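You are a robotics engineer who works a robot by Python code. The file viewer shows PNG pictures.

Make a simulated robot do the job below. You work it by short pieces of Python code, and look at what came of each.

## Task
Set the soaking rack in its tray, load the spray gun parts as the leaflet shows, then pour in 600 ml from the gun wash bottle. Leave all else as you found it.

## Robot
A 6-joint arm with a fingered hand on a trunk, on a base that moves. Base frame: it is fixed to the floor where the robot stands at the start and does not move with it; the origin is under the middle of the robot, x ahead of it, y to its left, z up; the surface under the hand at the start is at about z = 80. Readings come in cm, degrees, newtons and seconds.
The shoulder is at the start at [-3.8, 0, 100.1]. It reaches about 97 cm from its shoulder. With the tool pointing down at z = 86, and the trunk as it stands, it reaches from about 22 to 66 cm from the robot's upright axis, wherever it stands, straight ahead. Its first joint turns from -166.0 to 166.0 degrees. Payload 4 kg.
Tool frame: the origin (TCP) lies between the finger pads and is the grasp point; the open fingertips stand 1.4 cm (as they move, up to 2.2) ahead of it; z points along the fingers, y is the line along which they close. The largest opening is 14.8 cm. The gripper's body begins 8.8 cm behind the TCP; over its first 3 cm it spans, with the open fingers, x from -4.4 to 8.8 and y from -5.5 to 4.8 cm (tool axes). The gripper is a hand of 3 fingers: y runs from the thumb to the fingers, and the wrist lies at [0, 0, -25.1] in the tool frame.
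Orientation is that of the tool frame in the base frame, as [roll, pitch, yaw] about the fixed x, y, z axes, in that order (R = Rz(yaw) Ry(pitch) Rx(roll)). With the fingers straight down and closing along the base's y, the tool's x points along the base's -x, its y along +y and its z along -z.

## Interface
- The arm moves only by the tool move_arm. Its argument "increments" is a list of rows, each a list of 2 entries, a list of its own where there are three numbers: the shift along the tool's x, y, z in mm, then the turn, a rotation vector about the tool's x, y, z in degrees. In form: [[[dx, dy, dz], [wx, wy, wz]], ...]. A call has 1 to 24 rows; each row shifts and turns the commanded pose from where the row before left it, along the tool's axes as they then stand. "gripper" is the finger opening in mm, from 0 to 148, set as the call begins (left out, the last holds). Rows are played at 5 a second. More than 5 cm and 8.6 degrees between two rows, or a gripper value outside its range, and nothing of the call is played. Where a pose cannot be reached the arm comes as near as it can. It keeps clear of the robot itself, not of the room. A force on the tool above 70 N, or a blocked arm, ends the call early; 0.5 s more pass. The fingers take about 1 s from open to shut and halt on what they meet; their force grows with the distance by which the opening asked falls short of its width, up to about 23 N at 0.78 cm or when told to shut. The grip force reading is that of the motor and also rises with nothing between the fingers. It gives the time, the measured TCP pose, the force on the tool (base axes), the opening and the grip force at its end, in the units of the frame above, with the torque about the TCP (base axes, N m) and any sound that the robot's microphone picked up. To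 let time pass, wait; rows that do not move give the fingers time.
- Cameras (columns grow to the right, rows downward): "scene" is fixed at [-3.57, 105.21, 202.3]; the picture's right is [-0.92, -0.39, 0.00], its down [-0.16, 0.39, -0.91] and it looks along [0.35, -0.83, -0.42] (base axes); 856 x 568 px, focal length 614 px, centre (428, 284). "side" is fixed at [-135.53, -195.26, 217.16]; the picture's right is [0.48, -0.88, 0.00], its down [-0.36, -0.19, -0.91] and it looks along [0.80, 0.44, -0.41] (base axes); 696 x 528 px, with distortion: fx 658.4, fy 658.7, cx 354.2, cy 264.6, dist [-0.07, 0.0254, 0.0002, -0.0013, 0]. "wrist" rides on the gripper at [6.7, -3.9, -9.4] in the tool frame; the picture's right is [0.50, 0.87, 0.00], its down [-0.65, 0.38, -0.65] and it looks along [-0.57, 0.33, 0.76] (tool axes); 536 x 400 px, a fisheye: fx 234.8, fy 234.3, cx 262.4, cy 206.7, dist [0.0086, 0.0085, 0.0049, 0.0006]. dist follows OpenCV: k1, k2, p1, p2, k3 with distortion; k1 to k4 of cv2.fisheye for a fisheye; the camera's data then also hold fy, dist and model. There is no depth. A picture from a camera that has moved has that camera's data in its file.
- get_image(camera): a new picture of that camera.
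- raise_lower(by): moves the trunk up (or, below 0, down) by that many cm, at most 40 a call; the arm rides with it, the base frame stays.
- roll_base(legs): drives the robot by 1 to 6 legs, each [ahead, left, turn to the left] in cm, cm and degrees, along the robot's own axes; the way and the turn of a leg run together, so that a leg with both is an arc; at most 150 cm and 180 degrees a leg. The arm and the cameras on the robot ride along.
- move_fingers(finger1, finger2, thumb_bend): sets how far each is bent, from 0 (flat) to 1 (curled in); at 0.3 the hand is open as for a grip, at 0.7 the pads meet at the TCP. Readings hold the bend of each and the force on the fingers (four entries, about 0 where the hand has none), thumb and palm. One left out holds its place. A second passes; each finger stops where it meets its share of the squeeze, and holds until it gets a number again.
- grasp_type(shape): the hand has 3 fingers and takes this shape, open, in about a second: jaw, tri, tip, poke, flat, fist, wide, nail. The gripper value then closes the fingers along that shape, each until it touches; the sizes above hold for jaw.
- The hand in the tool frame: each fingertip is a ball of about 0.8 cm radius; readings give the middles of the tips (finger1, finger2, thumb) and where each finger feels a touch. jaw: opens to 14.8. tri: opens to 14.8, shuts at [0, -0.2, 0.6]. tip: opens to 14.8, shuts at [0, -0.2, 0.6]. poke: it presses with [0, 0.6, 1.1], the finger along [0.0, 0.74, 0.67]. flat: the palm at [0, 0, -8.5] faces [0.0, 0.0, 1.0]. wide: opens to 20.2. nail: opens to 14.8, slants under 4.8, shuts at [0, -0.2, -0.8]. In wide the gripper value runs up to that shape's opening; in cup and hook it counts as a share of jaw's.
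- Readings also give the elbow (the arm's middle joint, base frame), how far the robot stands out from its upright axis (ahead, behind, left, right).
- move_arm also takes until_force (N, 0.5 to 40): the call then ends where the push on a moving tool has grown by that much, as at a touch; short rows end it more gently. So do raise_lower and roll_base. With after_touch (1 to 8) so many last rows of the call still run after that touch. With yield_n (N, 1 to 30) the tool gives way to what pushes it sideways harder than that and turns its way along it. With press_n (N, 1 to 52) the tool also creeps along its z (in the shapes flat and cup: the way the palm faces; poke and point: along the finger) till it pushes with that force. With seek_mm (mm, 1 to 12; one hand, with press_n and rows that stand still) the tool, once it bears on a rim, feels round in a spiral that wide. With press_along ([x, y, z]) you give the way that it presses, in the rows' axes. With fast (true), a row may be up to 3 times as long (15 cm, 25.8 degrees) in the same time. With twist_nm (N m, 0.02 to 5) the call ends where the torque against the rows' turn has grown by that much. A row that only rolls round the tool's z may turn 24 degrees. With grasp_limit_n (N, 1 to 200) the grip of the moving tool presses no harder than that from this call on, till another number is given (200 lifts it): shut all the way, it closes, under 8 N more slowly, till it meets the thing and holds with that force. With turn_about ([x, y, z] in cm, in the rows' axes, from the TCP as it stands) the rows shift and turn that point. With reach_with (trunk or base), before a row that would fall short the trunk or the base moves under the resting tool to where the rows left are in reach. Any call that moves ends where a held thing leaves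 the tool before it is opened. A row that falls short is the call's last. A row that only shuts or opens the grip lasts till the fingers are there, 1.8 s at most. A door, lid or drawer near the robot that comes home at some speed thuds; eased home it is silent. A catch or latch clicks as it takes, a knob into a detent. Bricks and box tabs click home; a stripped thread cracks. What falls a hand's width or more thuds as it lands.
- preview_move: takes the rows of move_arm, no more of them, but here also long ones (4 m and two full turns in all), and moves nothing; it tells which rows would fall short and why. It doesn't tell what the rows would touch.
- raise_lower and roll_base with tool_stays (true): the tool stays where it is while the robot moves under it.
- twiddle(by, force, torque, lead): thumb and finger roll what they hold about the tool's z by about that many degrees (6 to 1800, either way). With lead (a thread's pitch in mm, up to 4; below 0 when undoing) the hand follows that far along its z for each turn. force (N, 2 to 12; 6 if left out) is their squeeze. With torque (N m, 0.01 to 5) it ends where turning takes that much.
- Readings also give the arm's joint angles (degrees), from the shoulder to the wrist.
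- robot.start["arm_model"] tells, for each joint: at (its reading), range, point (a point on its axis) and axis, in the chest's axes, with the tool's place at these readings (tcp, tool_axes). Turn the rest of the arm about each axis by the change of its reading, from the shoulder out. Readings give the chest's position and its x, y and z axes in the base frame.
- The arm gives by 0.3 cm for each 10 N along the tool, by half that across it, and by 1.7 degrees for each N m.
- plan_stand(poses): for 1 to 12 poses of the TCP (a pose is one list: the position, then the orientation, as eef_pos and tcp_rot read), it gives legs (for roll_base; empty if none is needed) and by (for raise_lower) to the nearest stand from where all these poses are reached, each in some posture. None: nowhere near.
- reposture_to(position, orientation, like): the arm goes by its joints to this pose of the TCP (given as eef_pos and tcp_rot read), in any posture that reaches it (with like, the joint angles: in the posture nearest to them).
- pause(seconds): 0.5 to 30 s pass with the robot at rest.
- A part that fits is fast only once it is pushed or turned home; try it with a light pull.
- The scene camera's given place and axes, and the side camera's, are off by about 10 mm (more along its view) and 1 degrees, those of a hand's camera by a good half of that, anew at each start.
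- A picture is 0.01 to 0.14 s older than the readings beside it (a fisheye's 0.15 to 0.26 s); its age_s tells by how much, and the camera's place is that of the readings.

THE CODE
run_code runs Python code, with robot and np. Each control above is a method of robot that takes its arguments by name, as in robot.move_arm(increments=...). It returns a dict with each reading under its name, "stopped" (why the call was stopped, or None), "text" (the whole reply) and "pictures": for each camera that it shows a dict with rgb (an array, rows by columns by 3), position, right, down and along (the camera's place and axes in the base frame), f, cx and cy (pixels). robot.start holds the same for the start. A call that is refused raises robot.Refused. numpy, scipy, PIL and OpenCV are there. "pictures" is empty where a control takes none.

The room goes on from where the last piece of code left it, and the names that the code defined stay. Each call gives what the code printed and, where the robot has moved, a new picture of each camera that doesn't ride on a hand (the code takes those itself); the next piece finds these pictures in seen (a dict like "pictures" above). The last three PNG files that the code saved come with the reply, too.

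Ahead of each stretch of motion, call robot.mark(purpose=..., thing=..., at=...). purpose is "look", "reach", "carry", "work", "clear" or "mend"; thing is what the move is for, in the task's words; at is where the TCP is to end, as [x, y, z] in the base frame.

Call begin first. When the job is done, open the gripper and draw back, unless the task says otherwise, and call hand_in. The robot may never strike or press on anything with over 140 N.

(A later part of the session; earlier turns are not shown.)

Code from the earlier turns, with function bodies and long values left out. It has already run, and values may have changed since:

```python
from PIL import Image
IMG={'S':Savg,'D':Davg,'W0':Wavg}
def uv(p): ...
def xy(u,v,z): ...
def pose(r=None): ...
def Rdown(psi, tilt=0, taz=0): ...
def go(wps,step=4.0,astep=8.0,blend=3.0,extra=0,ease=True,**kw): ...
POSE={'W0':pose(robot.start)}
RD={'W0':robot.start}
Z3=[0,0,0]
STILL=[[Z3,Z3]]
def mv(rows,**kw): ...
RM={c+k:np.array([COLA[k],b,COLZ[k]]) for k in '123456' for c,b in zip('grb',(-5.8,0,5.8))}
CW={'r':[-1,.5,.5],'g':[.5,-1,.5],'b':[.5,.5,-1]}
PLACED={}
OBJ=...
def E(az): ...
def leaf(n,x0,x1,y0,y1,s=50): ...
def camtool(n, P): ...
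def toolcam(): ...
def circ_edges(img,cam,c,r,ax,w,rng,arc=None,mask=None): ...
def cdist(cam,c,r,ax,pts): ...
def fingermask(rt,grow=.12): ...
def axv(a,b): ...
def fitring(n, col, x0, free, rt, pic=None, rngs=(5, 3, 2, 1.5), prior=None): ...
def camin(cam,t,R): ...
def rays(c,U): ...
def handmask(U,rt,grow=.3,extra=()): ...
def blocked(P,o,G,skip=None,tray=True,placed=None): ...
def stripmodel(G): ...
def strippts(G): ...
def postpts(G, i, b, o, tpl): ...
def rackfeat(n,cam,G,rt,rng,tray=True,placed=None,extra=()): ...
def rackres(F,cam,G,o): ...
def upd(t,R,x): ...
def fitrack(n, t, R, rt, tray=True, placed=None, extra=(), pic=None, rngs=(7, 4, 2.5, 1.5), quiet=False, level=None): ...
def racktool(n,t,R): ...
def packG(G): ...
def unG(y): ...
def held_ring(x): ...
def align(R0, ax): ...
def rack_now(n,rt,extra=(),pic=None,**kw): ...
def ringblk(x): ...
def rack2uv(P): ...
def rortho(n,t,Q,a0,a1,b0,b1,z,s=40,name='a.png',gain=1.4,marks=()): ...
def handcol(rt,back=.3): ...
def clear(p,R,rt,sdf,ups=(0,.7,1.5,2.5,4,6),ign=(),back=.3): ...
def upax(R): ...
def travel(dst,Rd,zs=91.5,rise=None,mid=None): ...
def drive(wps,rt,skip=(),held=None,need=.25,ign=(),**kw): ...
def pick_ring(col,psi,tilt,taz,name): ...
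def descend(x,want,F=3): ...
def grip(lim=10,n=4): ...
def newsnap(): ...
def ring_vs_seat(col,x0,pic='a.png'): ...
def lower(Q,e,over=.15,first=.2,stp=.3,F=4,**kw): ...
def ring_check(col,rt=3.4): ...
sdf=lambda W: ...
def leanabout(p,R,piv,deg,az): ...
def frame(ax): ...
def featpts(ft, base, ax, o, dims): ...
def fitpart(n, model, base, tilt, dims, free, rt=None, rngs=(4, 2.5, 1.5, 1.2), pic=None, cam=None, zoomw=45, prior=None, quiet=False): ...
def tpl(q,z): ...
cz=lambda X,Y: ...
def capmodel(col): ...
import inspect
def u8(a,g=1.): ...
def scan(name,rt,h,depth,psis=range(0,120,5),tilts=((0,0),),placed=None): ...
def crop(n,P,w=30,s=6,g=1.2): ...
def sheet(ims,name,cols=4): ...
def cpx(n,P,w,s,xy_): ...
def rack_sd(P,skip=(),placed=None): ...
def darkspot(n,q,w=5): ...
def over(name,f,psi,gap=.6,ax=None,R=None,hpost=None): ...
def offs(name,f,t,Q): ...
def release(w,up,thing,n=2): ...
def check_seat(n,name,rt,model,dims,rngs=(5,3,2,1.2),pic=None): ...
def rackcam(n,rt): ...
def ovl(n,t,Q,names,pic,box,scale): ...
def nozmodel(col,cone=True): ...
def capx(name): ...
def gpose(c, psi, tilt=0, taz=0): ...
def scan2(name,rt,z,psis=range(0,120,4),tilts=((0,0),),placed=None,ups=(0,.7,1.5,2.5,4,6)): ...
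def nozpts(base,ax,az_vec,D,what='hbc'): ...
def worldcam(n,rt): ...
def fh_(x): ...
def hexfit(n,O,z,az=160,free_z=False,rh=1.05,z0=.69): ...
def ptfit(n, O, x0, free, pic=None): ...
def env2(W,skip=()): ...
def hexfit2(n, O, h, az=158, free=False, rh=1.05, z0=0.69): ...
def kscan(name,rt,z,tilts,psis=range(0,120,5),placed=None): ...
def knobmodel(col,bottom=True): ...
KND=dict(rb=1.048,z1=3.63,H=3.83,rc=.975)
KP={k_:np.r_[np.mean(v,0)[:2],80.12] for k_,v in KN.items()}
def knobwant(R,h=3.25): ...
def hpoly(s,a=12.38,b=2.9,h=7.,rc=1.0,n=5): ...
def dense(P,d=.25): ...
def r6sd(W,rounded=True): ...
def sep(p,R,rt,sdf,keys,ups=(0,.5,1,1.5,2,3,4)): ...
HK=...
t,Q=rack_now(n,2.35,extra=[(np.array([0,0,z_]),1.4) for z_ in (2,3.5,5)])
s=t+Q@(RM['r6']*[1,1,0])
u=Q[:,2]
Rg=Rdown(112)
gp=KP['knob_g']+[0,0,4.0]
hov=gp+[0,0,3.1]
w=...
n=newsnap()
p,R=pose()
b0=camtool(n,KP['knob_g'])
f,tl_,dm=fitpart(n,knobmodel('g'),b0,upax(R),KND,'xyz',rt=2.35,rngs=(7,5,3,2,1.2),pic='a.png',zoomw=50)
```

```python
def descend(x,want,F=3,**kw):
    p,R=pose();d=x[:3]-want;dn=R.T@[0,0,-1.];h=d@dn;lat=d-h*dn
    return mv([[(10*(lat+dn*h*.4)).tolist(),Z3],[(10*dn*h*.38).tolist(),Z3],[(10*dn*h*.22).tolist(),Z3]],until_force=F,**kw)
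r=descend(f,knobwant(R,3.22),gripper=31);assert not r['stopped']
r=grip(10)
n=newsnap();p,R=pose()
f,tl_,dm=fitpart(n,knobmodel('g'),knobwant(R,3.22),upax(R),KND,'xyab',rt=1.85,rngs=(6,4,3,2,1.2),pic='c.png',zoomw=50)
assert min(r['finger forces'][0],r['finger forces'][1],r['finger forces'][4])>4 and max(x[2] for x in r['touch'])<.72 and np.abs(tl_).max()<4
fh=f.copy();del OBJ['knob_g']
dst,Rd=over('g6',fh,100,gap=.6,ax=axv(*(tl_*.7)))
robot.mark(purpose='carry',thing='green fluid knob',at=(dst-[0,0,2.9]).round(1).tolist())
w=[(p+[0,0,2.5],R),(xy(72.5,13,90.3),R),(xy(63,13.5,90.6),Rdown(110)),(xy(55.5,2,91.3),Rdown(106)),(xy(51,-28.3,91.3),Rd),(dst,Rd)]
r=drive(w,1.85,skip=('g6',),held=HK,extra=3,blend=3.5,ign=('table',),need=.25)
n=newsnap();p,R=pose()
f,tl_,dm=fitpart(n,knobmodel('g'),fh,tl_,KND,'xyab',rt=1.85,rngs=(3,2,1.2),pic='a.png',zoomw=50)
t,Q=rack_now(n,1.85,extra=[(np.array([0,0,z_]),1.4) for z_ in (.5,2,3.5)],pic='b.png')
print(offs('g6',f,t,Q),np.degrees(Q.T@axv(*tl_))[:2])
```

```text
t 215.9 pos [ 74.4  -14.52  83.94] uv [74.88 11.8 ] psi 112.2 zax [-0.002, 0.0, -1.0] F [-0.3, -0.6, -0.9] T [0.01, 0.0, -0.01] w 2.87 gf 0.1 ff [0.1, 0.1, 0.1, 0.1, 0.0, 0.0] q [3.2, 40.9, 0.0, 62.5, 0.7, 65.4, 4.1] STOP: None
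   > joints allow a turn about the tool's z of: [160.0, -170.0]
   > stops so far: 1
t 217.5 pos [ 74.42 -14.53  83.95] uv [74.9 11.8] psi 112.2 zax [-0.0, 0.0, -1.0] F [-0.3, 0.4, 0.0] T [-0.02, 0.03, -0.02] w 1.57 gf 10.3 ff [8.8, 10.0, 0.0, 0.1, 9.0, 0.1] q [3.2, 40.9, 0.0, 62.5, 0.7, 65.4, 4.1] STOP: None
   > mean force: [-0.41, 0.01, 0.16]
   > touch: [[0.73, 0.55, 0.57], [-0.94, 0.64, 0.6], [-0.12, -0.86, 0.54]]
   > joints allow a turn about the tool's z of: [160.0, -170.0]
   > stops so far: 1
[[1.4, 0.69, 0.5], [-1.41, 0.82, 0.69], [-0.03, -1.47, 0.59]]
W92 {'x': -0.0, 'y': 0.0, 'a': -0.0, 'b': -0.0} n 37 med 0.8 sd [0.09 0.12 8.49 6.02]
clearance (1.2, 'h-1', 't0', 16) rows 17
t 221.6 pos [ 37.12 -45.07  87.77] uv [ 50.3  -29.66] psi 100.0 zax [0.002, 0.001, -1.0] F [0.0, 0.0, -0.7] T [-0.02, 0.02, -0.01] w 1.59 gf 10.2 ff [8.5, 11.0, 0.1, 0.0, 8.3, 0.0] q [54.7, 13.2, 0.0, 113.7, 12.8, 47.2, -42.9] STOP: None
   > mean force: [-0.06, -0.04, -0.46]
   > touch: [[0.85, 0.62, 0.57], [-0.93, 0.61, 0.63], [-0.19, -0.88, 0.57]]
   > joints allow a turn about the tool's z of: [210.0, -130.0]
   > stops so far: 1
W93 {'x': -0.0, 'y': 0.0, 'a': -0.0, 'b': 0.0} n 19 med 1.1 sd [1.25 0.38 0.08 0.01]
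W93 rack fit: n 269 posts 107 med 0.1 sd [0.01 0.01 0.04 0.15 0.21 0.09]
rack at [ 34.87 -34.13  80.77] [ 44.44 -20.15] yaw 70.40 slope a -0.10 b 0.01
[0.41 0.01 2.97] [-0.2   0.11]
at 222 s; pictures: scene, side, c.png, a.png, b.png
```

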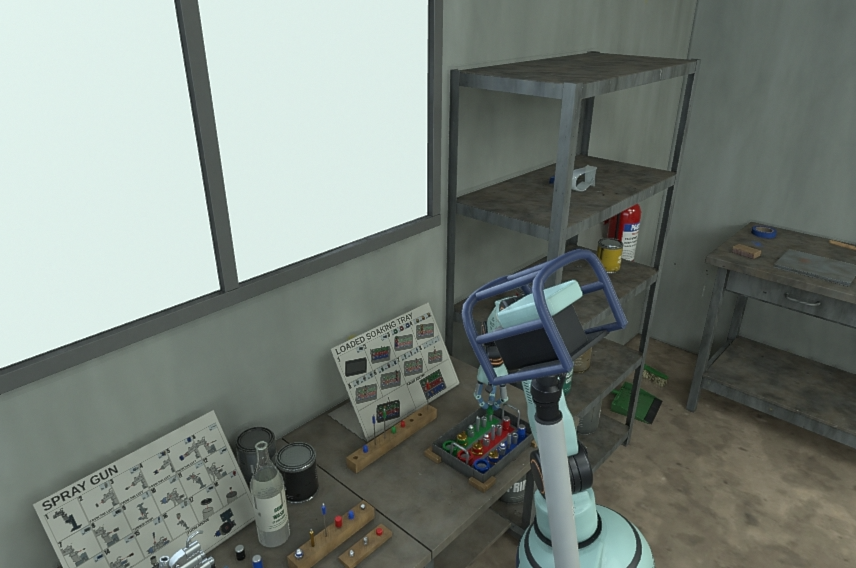

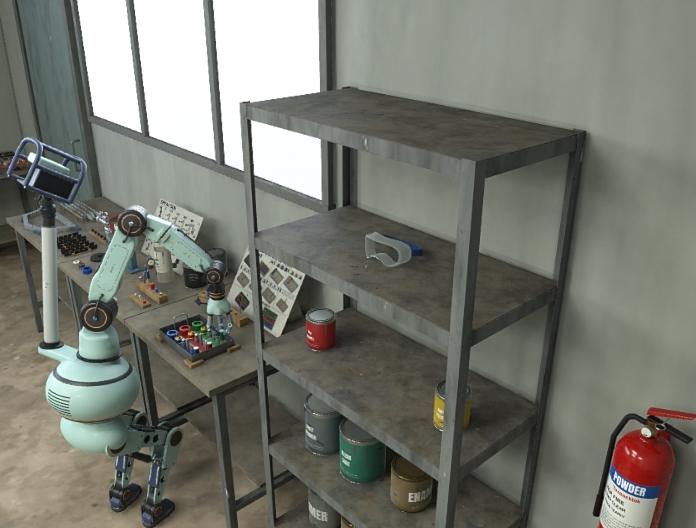

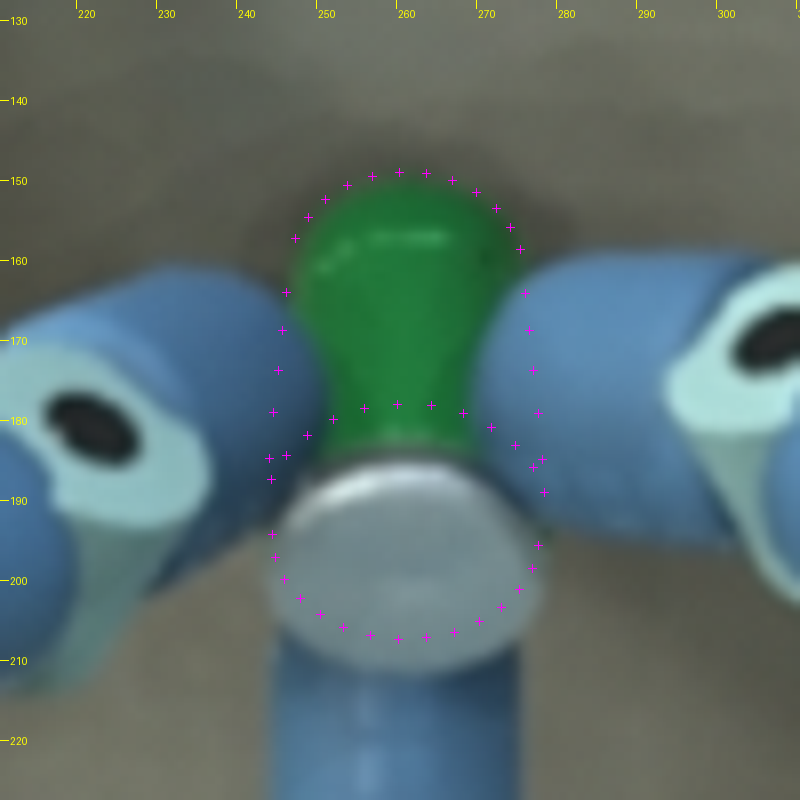

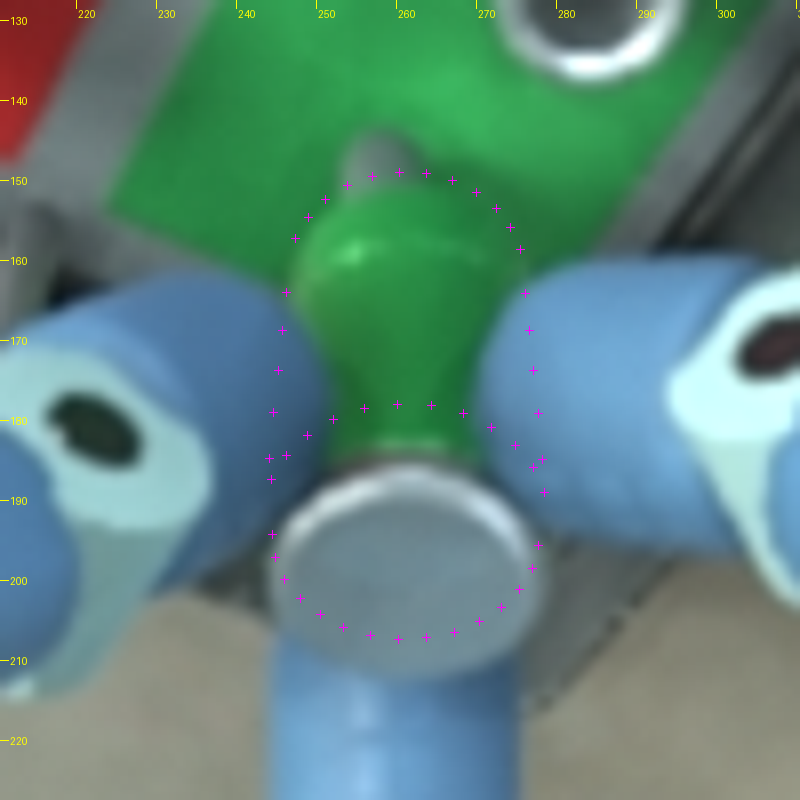

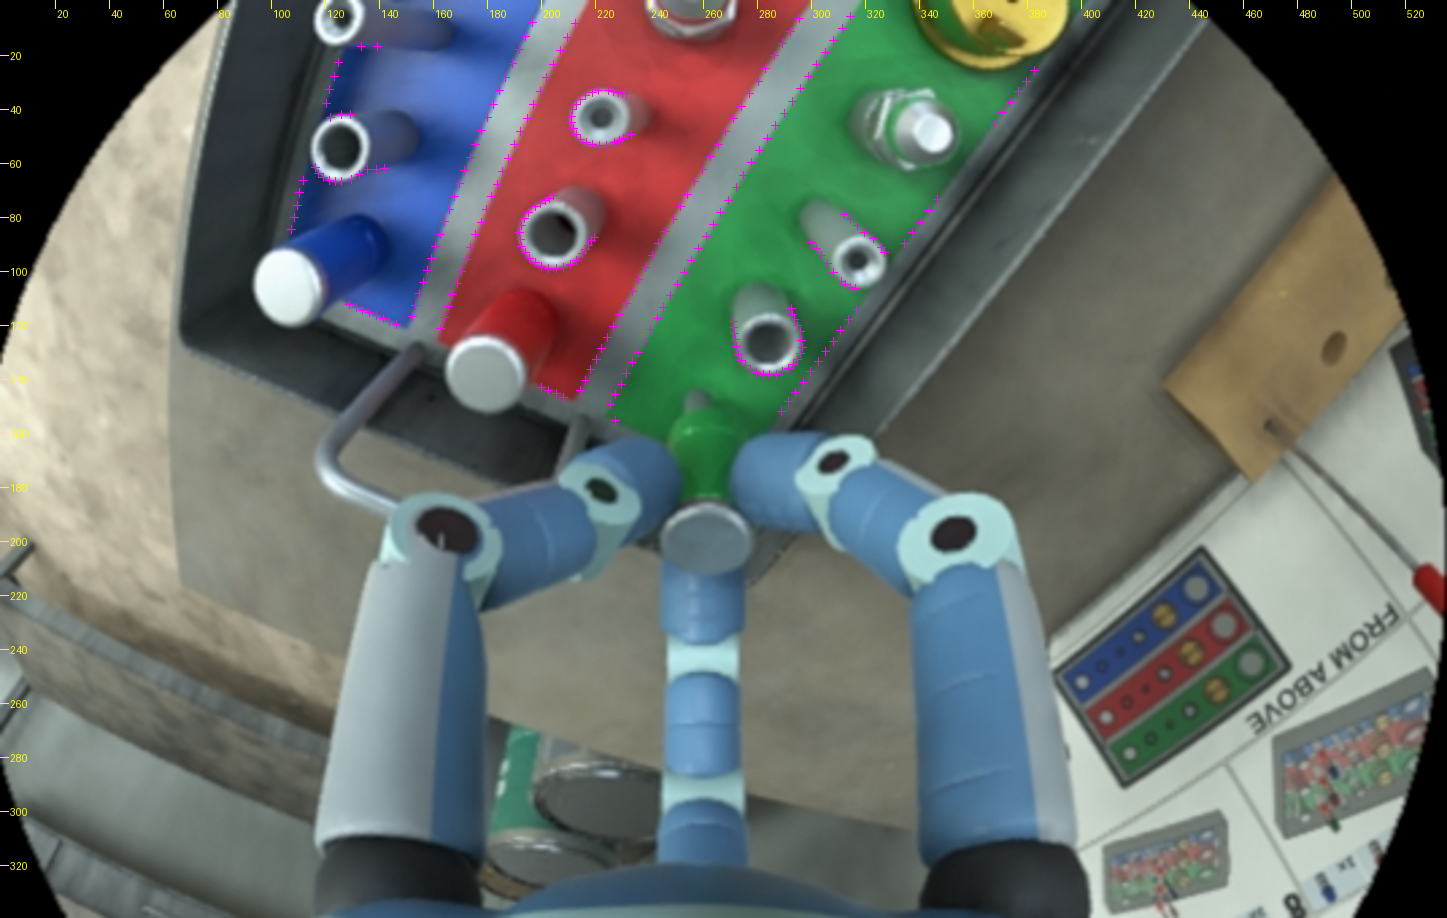

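```python
_s=inspect.getsource(fitpart).replace("s=least_squares(f,[V[q] for q in free],","s=least_squares(lambda y:f(y-5),[V[q]+5 for q in free],").replace("V.update(zip(free,s.x))","V.update(zip(free,s.x-5))")
exec(_s)
def gprior(c=(-.08,.03),wt=6):
    def pr(W):
        ax=axv(W['a'],W['b']);b_=np.array([W['x'],W['y'],W['z']]);P=b_+ax*(.6-b_[2])/ax[2];return (P[:2]-c)*wt
    return pr
for z_ in (4.02,3.9,3.8):
    f,tl_,dm=fitpart(n,knobmodel('g'),np.array([-.1,.05,z_]),[-1,1],KND,'xyab',rt=1.85,rngs=(6,4,3,2,1.2));print(offs('g6',f,t,Q),f+axv(*tl_)*(z_-.6))
f,tl_,dm=fitpart(n,knobmodel('g'),np.array([-.1,.05,3.9]),[-1,1],KND,'xyzab',rt=1.85,rngs=(6,4,3,2,1.2),pic='a.png',zoomw=50,prior=gprior());print(offs('g6',f,t,Q),np.degrees(Q.T@axv(*tl_))[:2])
```

```text
W93 {'x': -0.036, 'y': 0.129, 'a': -4.454, 'b': 0.233} n 34 med 0.11 sd [0.03 0.02 0.52 0.44]
[ 0.38 -0.12  2.97] [-0.3   0.14  0.61]
W93 {'x': 0.021, 'y': 0.105, 'a': -4.147, 'b': 0.123} n 33 med 0.11 sd [0.03 0.02 0.51 0.43]
[ 0.43 -0.1   3.09] [-0.22  0.11  0.61]
W93 {'x': 0.056, 'y': 0.077, 'a': -3.726, 'b': 0.195} n 32 med 0.11 sd [0.03 0.02 0.52 0.44]
[ 0.47 -0.07  3.19] [-0.15  0.09  0.61]
W93 {'x': 0.175, 'y': 0.018, 'z': 3.531, 'a': -2.971, 'b': -0.103} n 34 med 0.09 sd [0.05 0.03 0.08 0.55 0.44]
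[ 0.59 -0.01  3.46] [-3.16  0.23]
at 222 s; pictures: a.png
```

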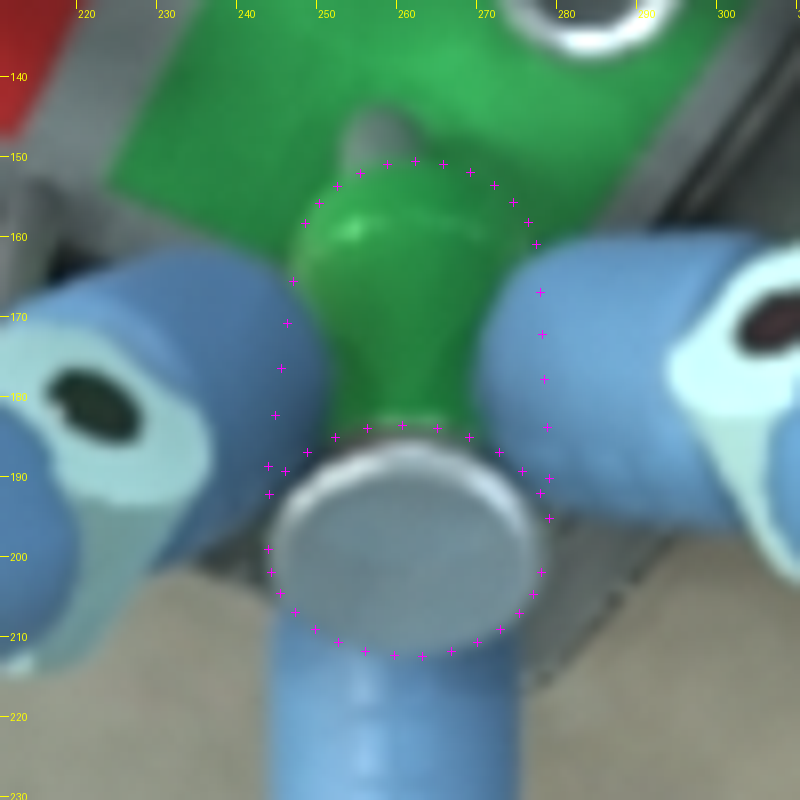

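```python
for fr,z_ in (('xyz',3.85),('xyab',3.83),('xyzab',3.83)):
    f2,tl2,dm=fitpart('W92',knobmodel('g'),np.array([-.1,.05,z_]),[0,0],KND,fr,rt=1.85,rngs=(6,4,3,2,1.2),prior=gprior() if fr=='xyzab' else None,pic='b.png' if fr=='xyab' else None);print(offs('g6',f2,t,Q),f2+axv(*tl2)*(f2[2]-.6))
for n_ in ('W82','W87','W92','W93'): print(n_,RD[n_]['fingertips'],RD[n_]['bend'])
for n_ in ('W92','W93'): print(n_,(IMG[n_][144:158,259:264].mean(1)@np.array([-.5,1,-.5])).round().tolist())
```

```text
W92 {'x': 0.349, 'y': -0.161, 'z': 3.028} n 42 med 0.19 sd [0.05 0.03 0.09]
[0.76 0.17 3.96] [ 0.35 -0.16  0.6 ]
W92 {'x': 0.045, 'y': 0.033, 'a': -3.165, 'b': 0.681} n 44 med 0.11 sd [0.01 0.02 0.31 0.36]
[ 0.46 -0.03  3.16] [-0.13  0.07  0.61]
W92 {'x': 0.168, 'y': -0.041, 'z': 3.524, 'a': -2.241, 'b': 0.319} n 45 med 0.1 sd [0.04 0.03 0.09 0.39 0.34]
[0.58 0.05 3.47] [ 0.05 -0.02  0.6 ]
W82 [[1.44, 0.69, 0.54], [-1.4, 0.69, 0.57], [-0.04, -1.51, 0.54]] [0.66, 0.66, 0.65]
W87 [[1.4, 0.85, 0.68], [-1.36, 0.78, 0.51], [-0.01, -1.52, 0.54]] [0.66, 0.66, 0.65]
W92 [[1.4, 0.69, 0.5], [-1.41, 0.82, 0.69], [-0.03, -1.47, 0.59]] [0.66, 0.65, 0.66]
W93 [[1.32, 0.79, 0.56], [-1.41, 0.82, 0.69], [-0.03, -1.44, 0.5]] [0.66, 0.65, 0.66]
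W92 [6.0, 6.0, 5.0, 5.0, 8.0, 14.0, 26.0, 40.0, 50.0, 54.0, 56.0, 57.0, 60.0, 62.0]
W93 [56.0, 42.0, 32.0, 26.0, 24.0, 27.0, 37.0, 54.0, 68.0, 75.0, 76.0, 77.0, 78.0, 78.0]
at 222 s; pictures: b.png
```

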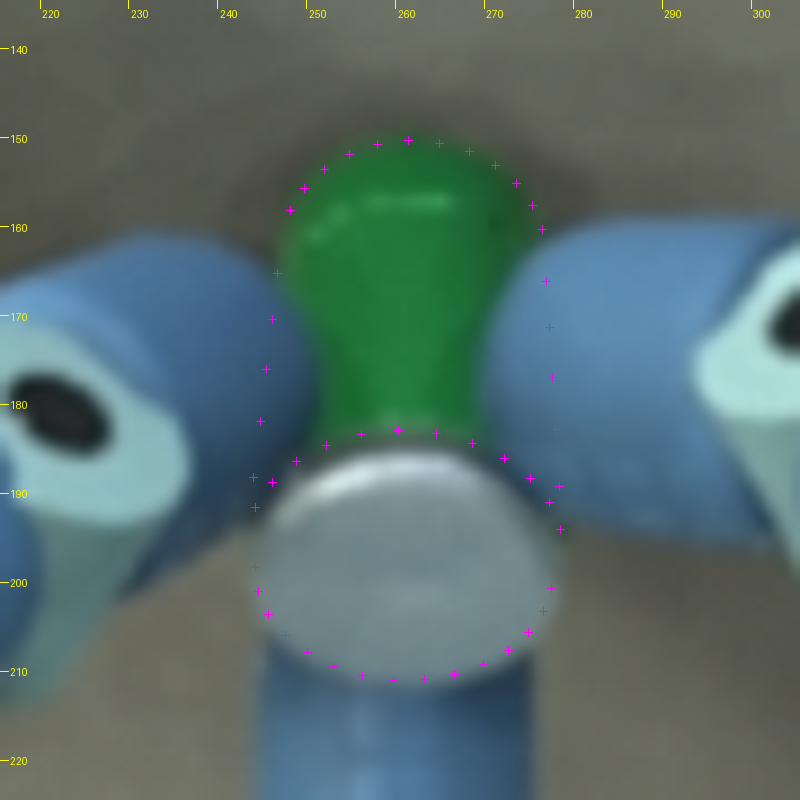

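```python
f,tl_,dm=fitpart(n,knobmodel('g'),np.array([.05,.07,3.78]),[-3,0],KND,'xyab',rt=1.85,rngs=(3,2,1.2))
p,R=pose();R2=align(R,axv(*(tl_*.8)));sw=p+R@(t+Q@(RM['g6']*[1,1,0]));p2=sw+[0,0,2.32+.35]-R2@f
r=go([(p2,R2)],extra=3)
n=newsnap();p,R=pose()
f,tl_,dm=fitpart(n,knobmodel('g'),f,tl_,KND,'xyab',rt=1.85,rngs=(3,2,1.2),pic='c.png',zoomw=50)
t,Q=rack_now(n,1.85,extra=[(np.array([0,0,z_]),1.4) for z_ in (.5,2,3.5)])
e=offs('g6',f,t,Q);print(e,np.degrees(Q.T@axv(*tl_))[:2])
assert np.abs(e[:2]).max()<.2
r=lower(Q,e,over=.15,first=.15,stp=.35,F=3.5)
n=newsnap();p,R=pose()
f,tl_,dm=fitpart(n,knobmodel('g'),f,tl_,KND,'xyab',rt=1.85,rngs=(3,2,1.2),pic='a.png',zoomw=50)
t,Q=rack_now(n,1.85,extra=[(np.array([0,0,z_]),1.4) for z_ in (.5,2,3.5)],pic='b.png')
print(offs('g6',f,t,Q),np.degrees(Q.T@axv(*tl_))[:2])
```

```text
W93 {'x': 0.065, 'y': 0.072, 'a': -3.676, 'b': 0.169} n 32 med 0.11 sd [0.03 0.02 0.52 0.43]
t 222.5 pos [ 37.07 -45.35  87.3 ] uv [ 50.35 -29.94] psi 99.8 zax [-0.016, -0.048, -0.999] F [-0.4, 0.1, -1.5] T [0.03, -0.02, 0.0] w 1.57 gf 9.6 ff [8.5, 10.9, 0.0, 0.0, 7.8, 0.1] q [53.3, 12.9, 0.0, 115.0, 9.5, 44.0, -39.5] STOP: None
   > mean force: [-0.63, -0.23, -0.27]
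   > touch: [[0.81, 0.73, 0.65], [-1.0, 0.62, 0.6], [-0.15, -0.86, 0.64]]
   > joints allow a turn about the tool's z of: [210.0, -130.0]
   > stops so far: 1
W94 {'x': 0.034, 'y': 0.041, 'a': -2.55, 'b': 1.358} n 36 med 0.12 sd [0.02 0.02 0.41 0.44]
W94 rack fit: n 258 posts 103 med 0.1 sd [0.01 0.01 0.03 0.15 0.18 0.09]
rack at [ 34.94 -34.07  80.97] [ 44.49 -20.06] yaw 70.19 slope a 0.04 b -0.07
[-0.09 -0.07  2.55] [ 0.38 -1.33]
t 225.3 pos [ 36.91 -45.47  84.73] uv [ 50.24 -30.1 ] psi 99.8 zax [-0.014, -0.049, -0.999] F [-0.3, 0.4, 0.9] T [0.02, -0.01, 0.02] w 1.57 gf 10.3 ff [9.3, 11.5, 0.0, 0.0, 8.2, 0.1] q [52.8, 15.3, 0.0, 116.4, 10.1, 40.2, -39.9] STOP: stopped in row 10: the force on the tool changed by as much as was asked; the commanded pose now lies on the row's line, as far along as the tool got
   > touch: [[0.83, 0.57, 0.66], [-0.98, 0.72, 0.7], [-0.17, -0.93, 0.64]]
   > joints allow a turn about the tool's z of: [210.0, -130.0]
   > stops so far: 1
   > stopped in row 10: the force on the tool changed by as much as was asked; the commanded pose now lies on the row's line, as far along as the tool got
went down 2.57 of 2.55
W95 {'x': -0.916, 'y': 0.556, 'a': 9.138, 'b': -5.885} n 20 med 0.14 sd [0.22 0.57 2.34 8.16]
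W95 rack fit: n 218 posts 79 med 0.1 sd [0.01 0.01 0.03 0.14 0.18 0.09]
rack at [ 34.83 -34.28  80.8 ] [ 44.45 -20.3 ] yaw 70.19 slope a -0.00 b -0.18
[-0.98 -0.51  0.19] [11.93  5.74]
at 225 s; pictures: scene, side, c.png, a.png, b.png
```

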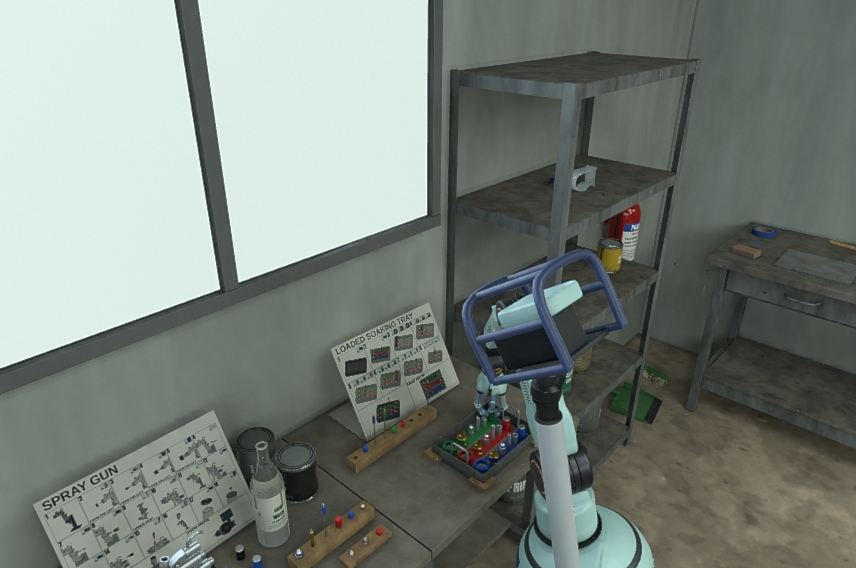

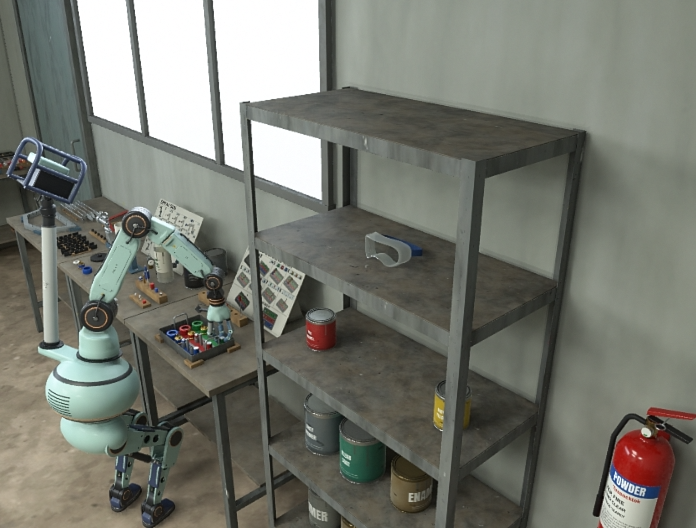

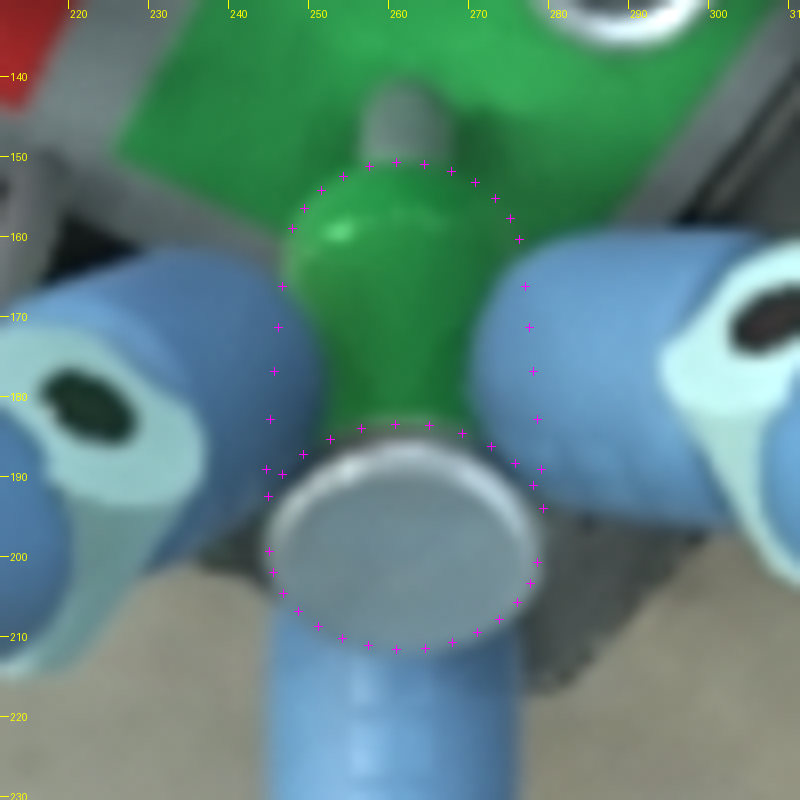

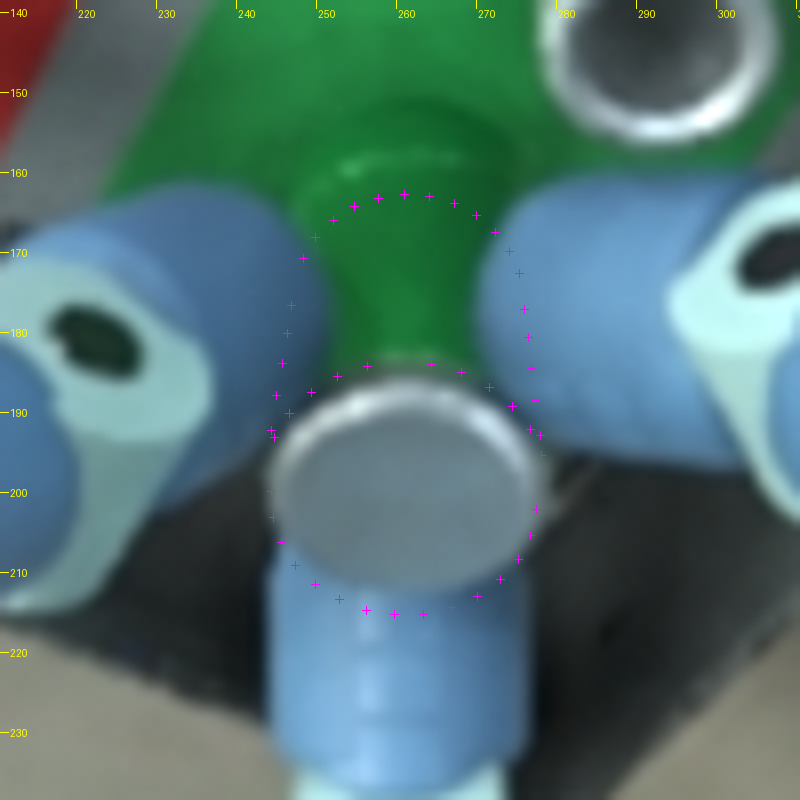

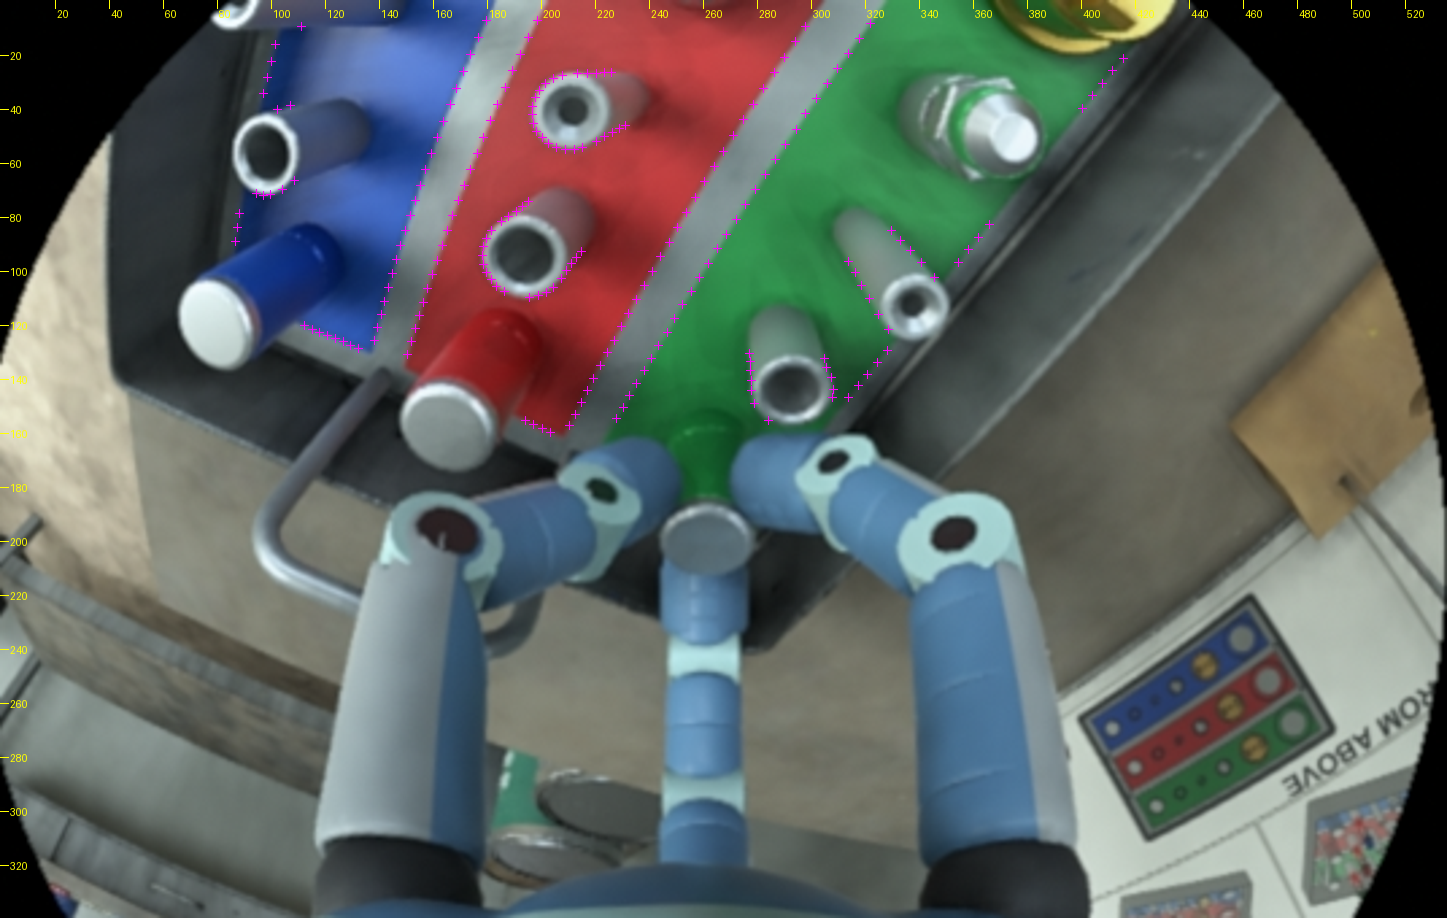

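```python
PLACED['g6']=(1.05,3.95)
VP={'valve_r':xy(66.4,-7.35,83.4),'valve_g':xy(66.4,-3.55,83.4),'valve_b':xy(66.4,7.8,83.4)}
ims=[crop(n_,VP[nm]+[0,0,.8],w_,180/w_,1.2) for nm,n_,w_ in (('valve_r','W68',22),('valve_g','W68',22),('valve_r','W69',26),('valve_b','W57',22),('valve_g','W62',18),('valve_r','W60',16),('valve_g','W63',20),('valve_b','W91',22))]
sheet(ims,'a.png')
im=leaf('W68',14,42,14,30,s=45);Image.fromarray(im).save('b.png')
im=leaf('W69',0,30,0,26,s=40);Image.fromarray(im).save('c.png')
```

```text
at 225 s; pictures: a.png, b.png, c.png
```

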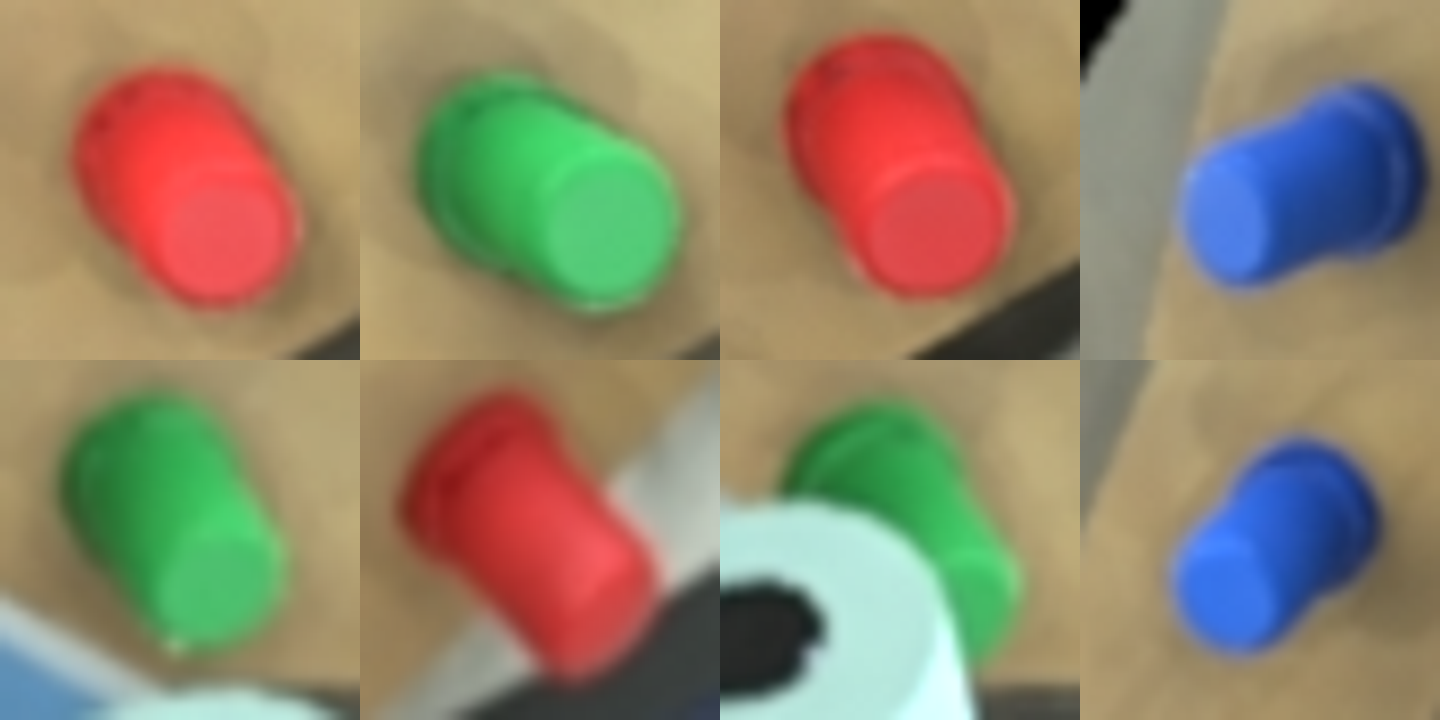

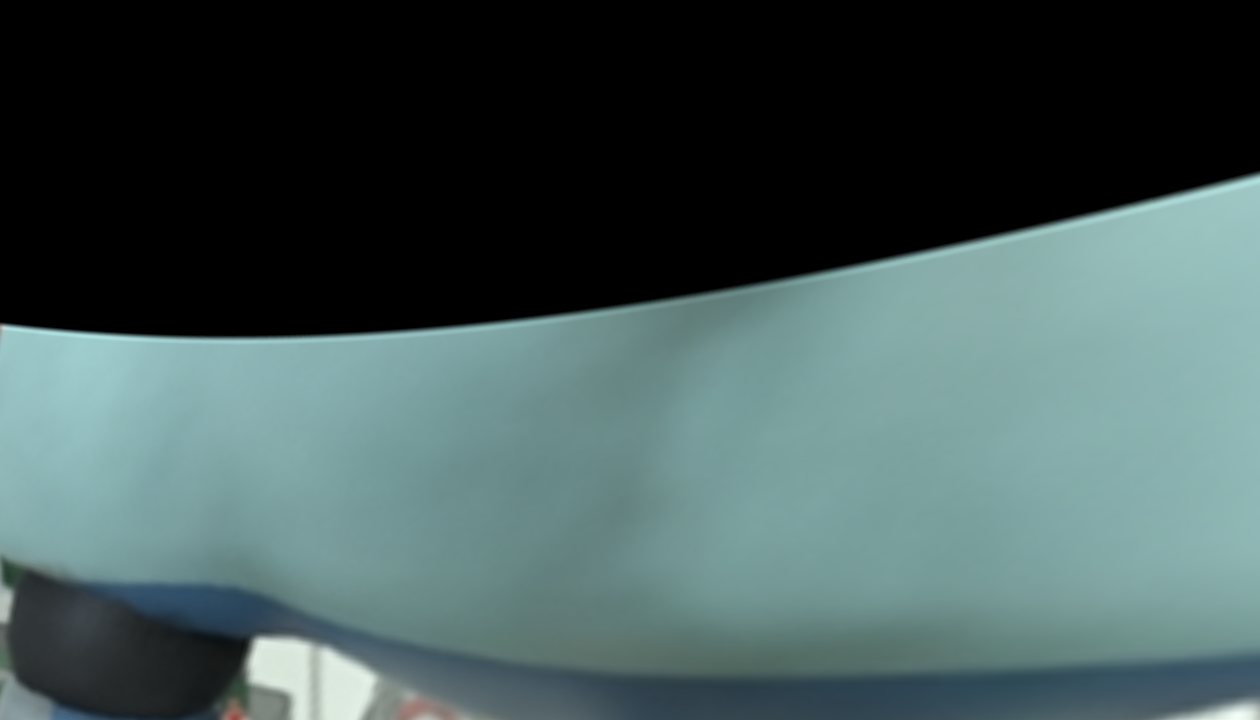

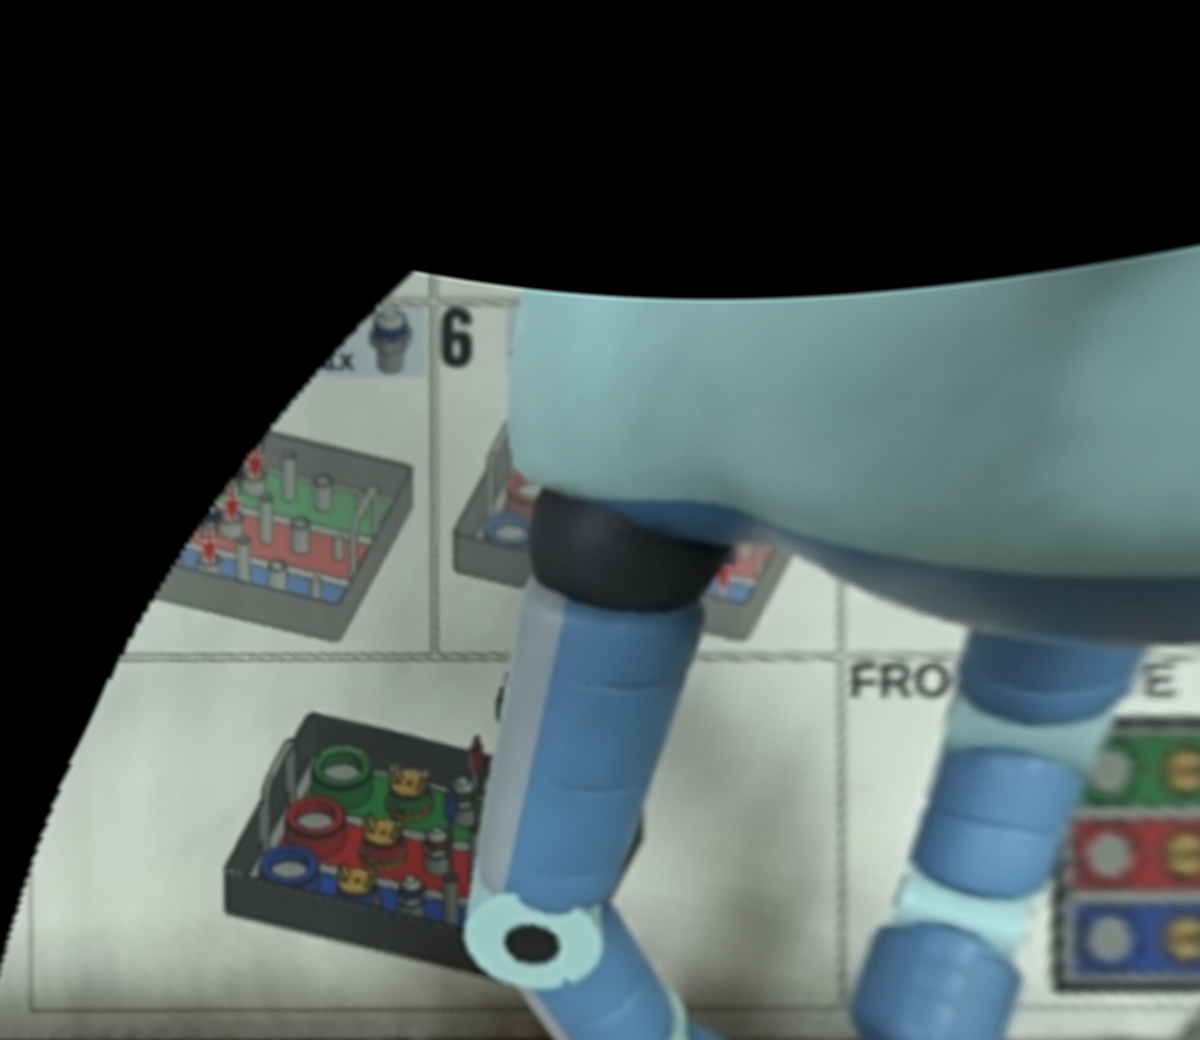

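```python
VD=dict(rf=.68,rb=.54,H=1.7,zf=.3)
def valvemodel(col):
    w=np.array(CW[col],float)
    return [(('c','rf',0.,'near'),w),(('s','rb',.75,'H'),w),(('c','rb','H','far'),w),(('s','rf',0.,'zf'),w)]
ims=[];VN={}
for n_,nm in (('W68','valve_r'),('W68','valve_g'),('W69','valve_r'),('W57','valve_b'),('W62','valve_g'),('W60','valve_r'),('W91','valve_b'),('W75','valve_g')):
    p,R=POSE[n_];b0=camtool(n_,VP[nm])
    f_,tl_,dm=fitpart(n_,valvemodel(nm[-1]),b0,upax(R),VD,['x','y','rb','rf','H'],rngs=(6,4,3,2,1.2),pic='k.png',zoomw=22)
    print('   ',nm,uv(p+R@f_));ims.append(Image.open('k.png').resize((360,360)));VN.setdefault(nm,[]).append(p+R@f_)
sheet(ims,'a.png',4)
Image.fromarray(leaf('W61',0,42,10,30,s=34)).save('b.png')
Image.fromarray(leaf('W75',0,42,0,30,s=30)).save('c.png')
```

```text
W68 {'x': 8.398, 'y': 2.024, 'rb': 0.585, 'rf': 0.69, 'H': 1.528} n 94 med 0.09 sd [0.01 0.01 0.01 0.01 0.04]
    valve_r [66.5  -7.24 83.34]
W68 {'x': 12.018, 'y': 2.988, 'rb': 0.58, 'rf': 0.698, 'H': 1.55} n 94 med 0.1 sd [0.01 0.02 0.01 0.01 0.03]
    valve_g [66.5  -3.42 83.35]
W69 {'x': 7.177, 'y': 1.818, 'rb': 0.575, 'rf': 0.699, 'H': 1.517} n 94 med 0.09 sd [0.01 0.01 0.01 0.01 0.02]
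    valve_r [66.32 -7.3  83.44]
W57 {'x': 0.628, 'y': -15.269, 'rb': 0.578, 'rf': 0.706, 'H': 1.531} n 94 med 0.09 sd [0.01 0.01 0.01 0.01 0.02]
    valve_b [66.59  7.89 83.47]
W62 {'x': 3.826, 'y': 6.192, 'rb': 0.563, 'rf': 0.667, 'H': 1.566} n 94 med 0.01 sd [0.01 0.02 0.01 0.01 0.03]
    valve_g [66.48 -3.61 83.41]
W60 {'x': 9.733, 'y': 15.463, 'rb': 0.557, 'rf': 0.675, 'H': 1.617} n 94 med 0.1 sd [0.01 0.03 0.01 0.01 0.02]
    valve_r [66.42 -7.25 83.31]
W91 {'x': -2.62, 'y': -9.164, 'rb': 0.584, 'rf': 0.71, 'H': 1.544} n 94 med 0.1 sd [0.02 0.01 0.01 0.01 0.03]
    valve_b [66.57  7.79 83.26]
W75 {'x': -9.234, 'y': -11.502, 'rb': 0.545, 'rf': 0.678, 'H': 1.555} n 94 med 0.1 sd [0.02 0.01 0.01 0.01 0.03]
    valve_g [66.38 -3.42 83.4 ]
at 225 s; pictures: a.png, b.png, c.png
```

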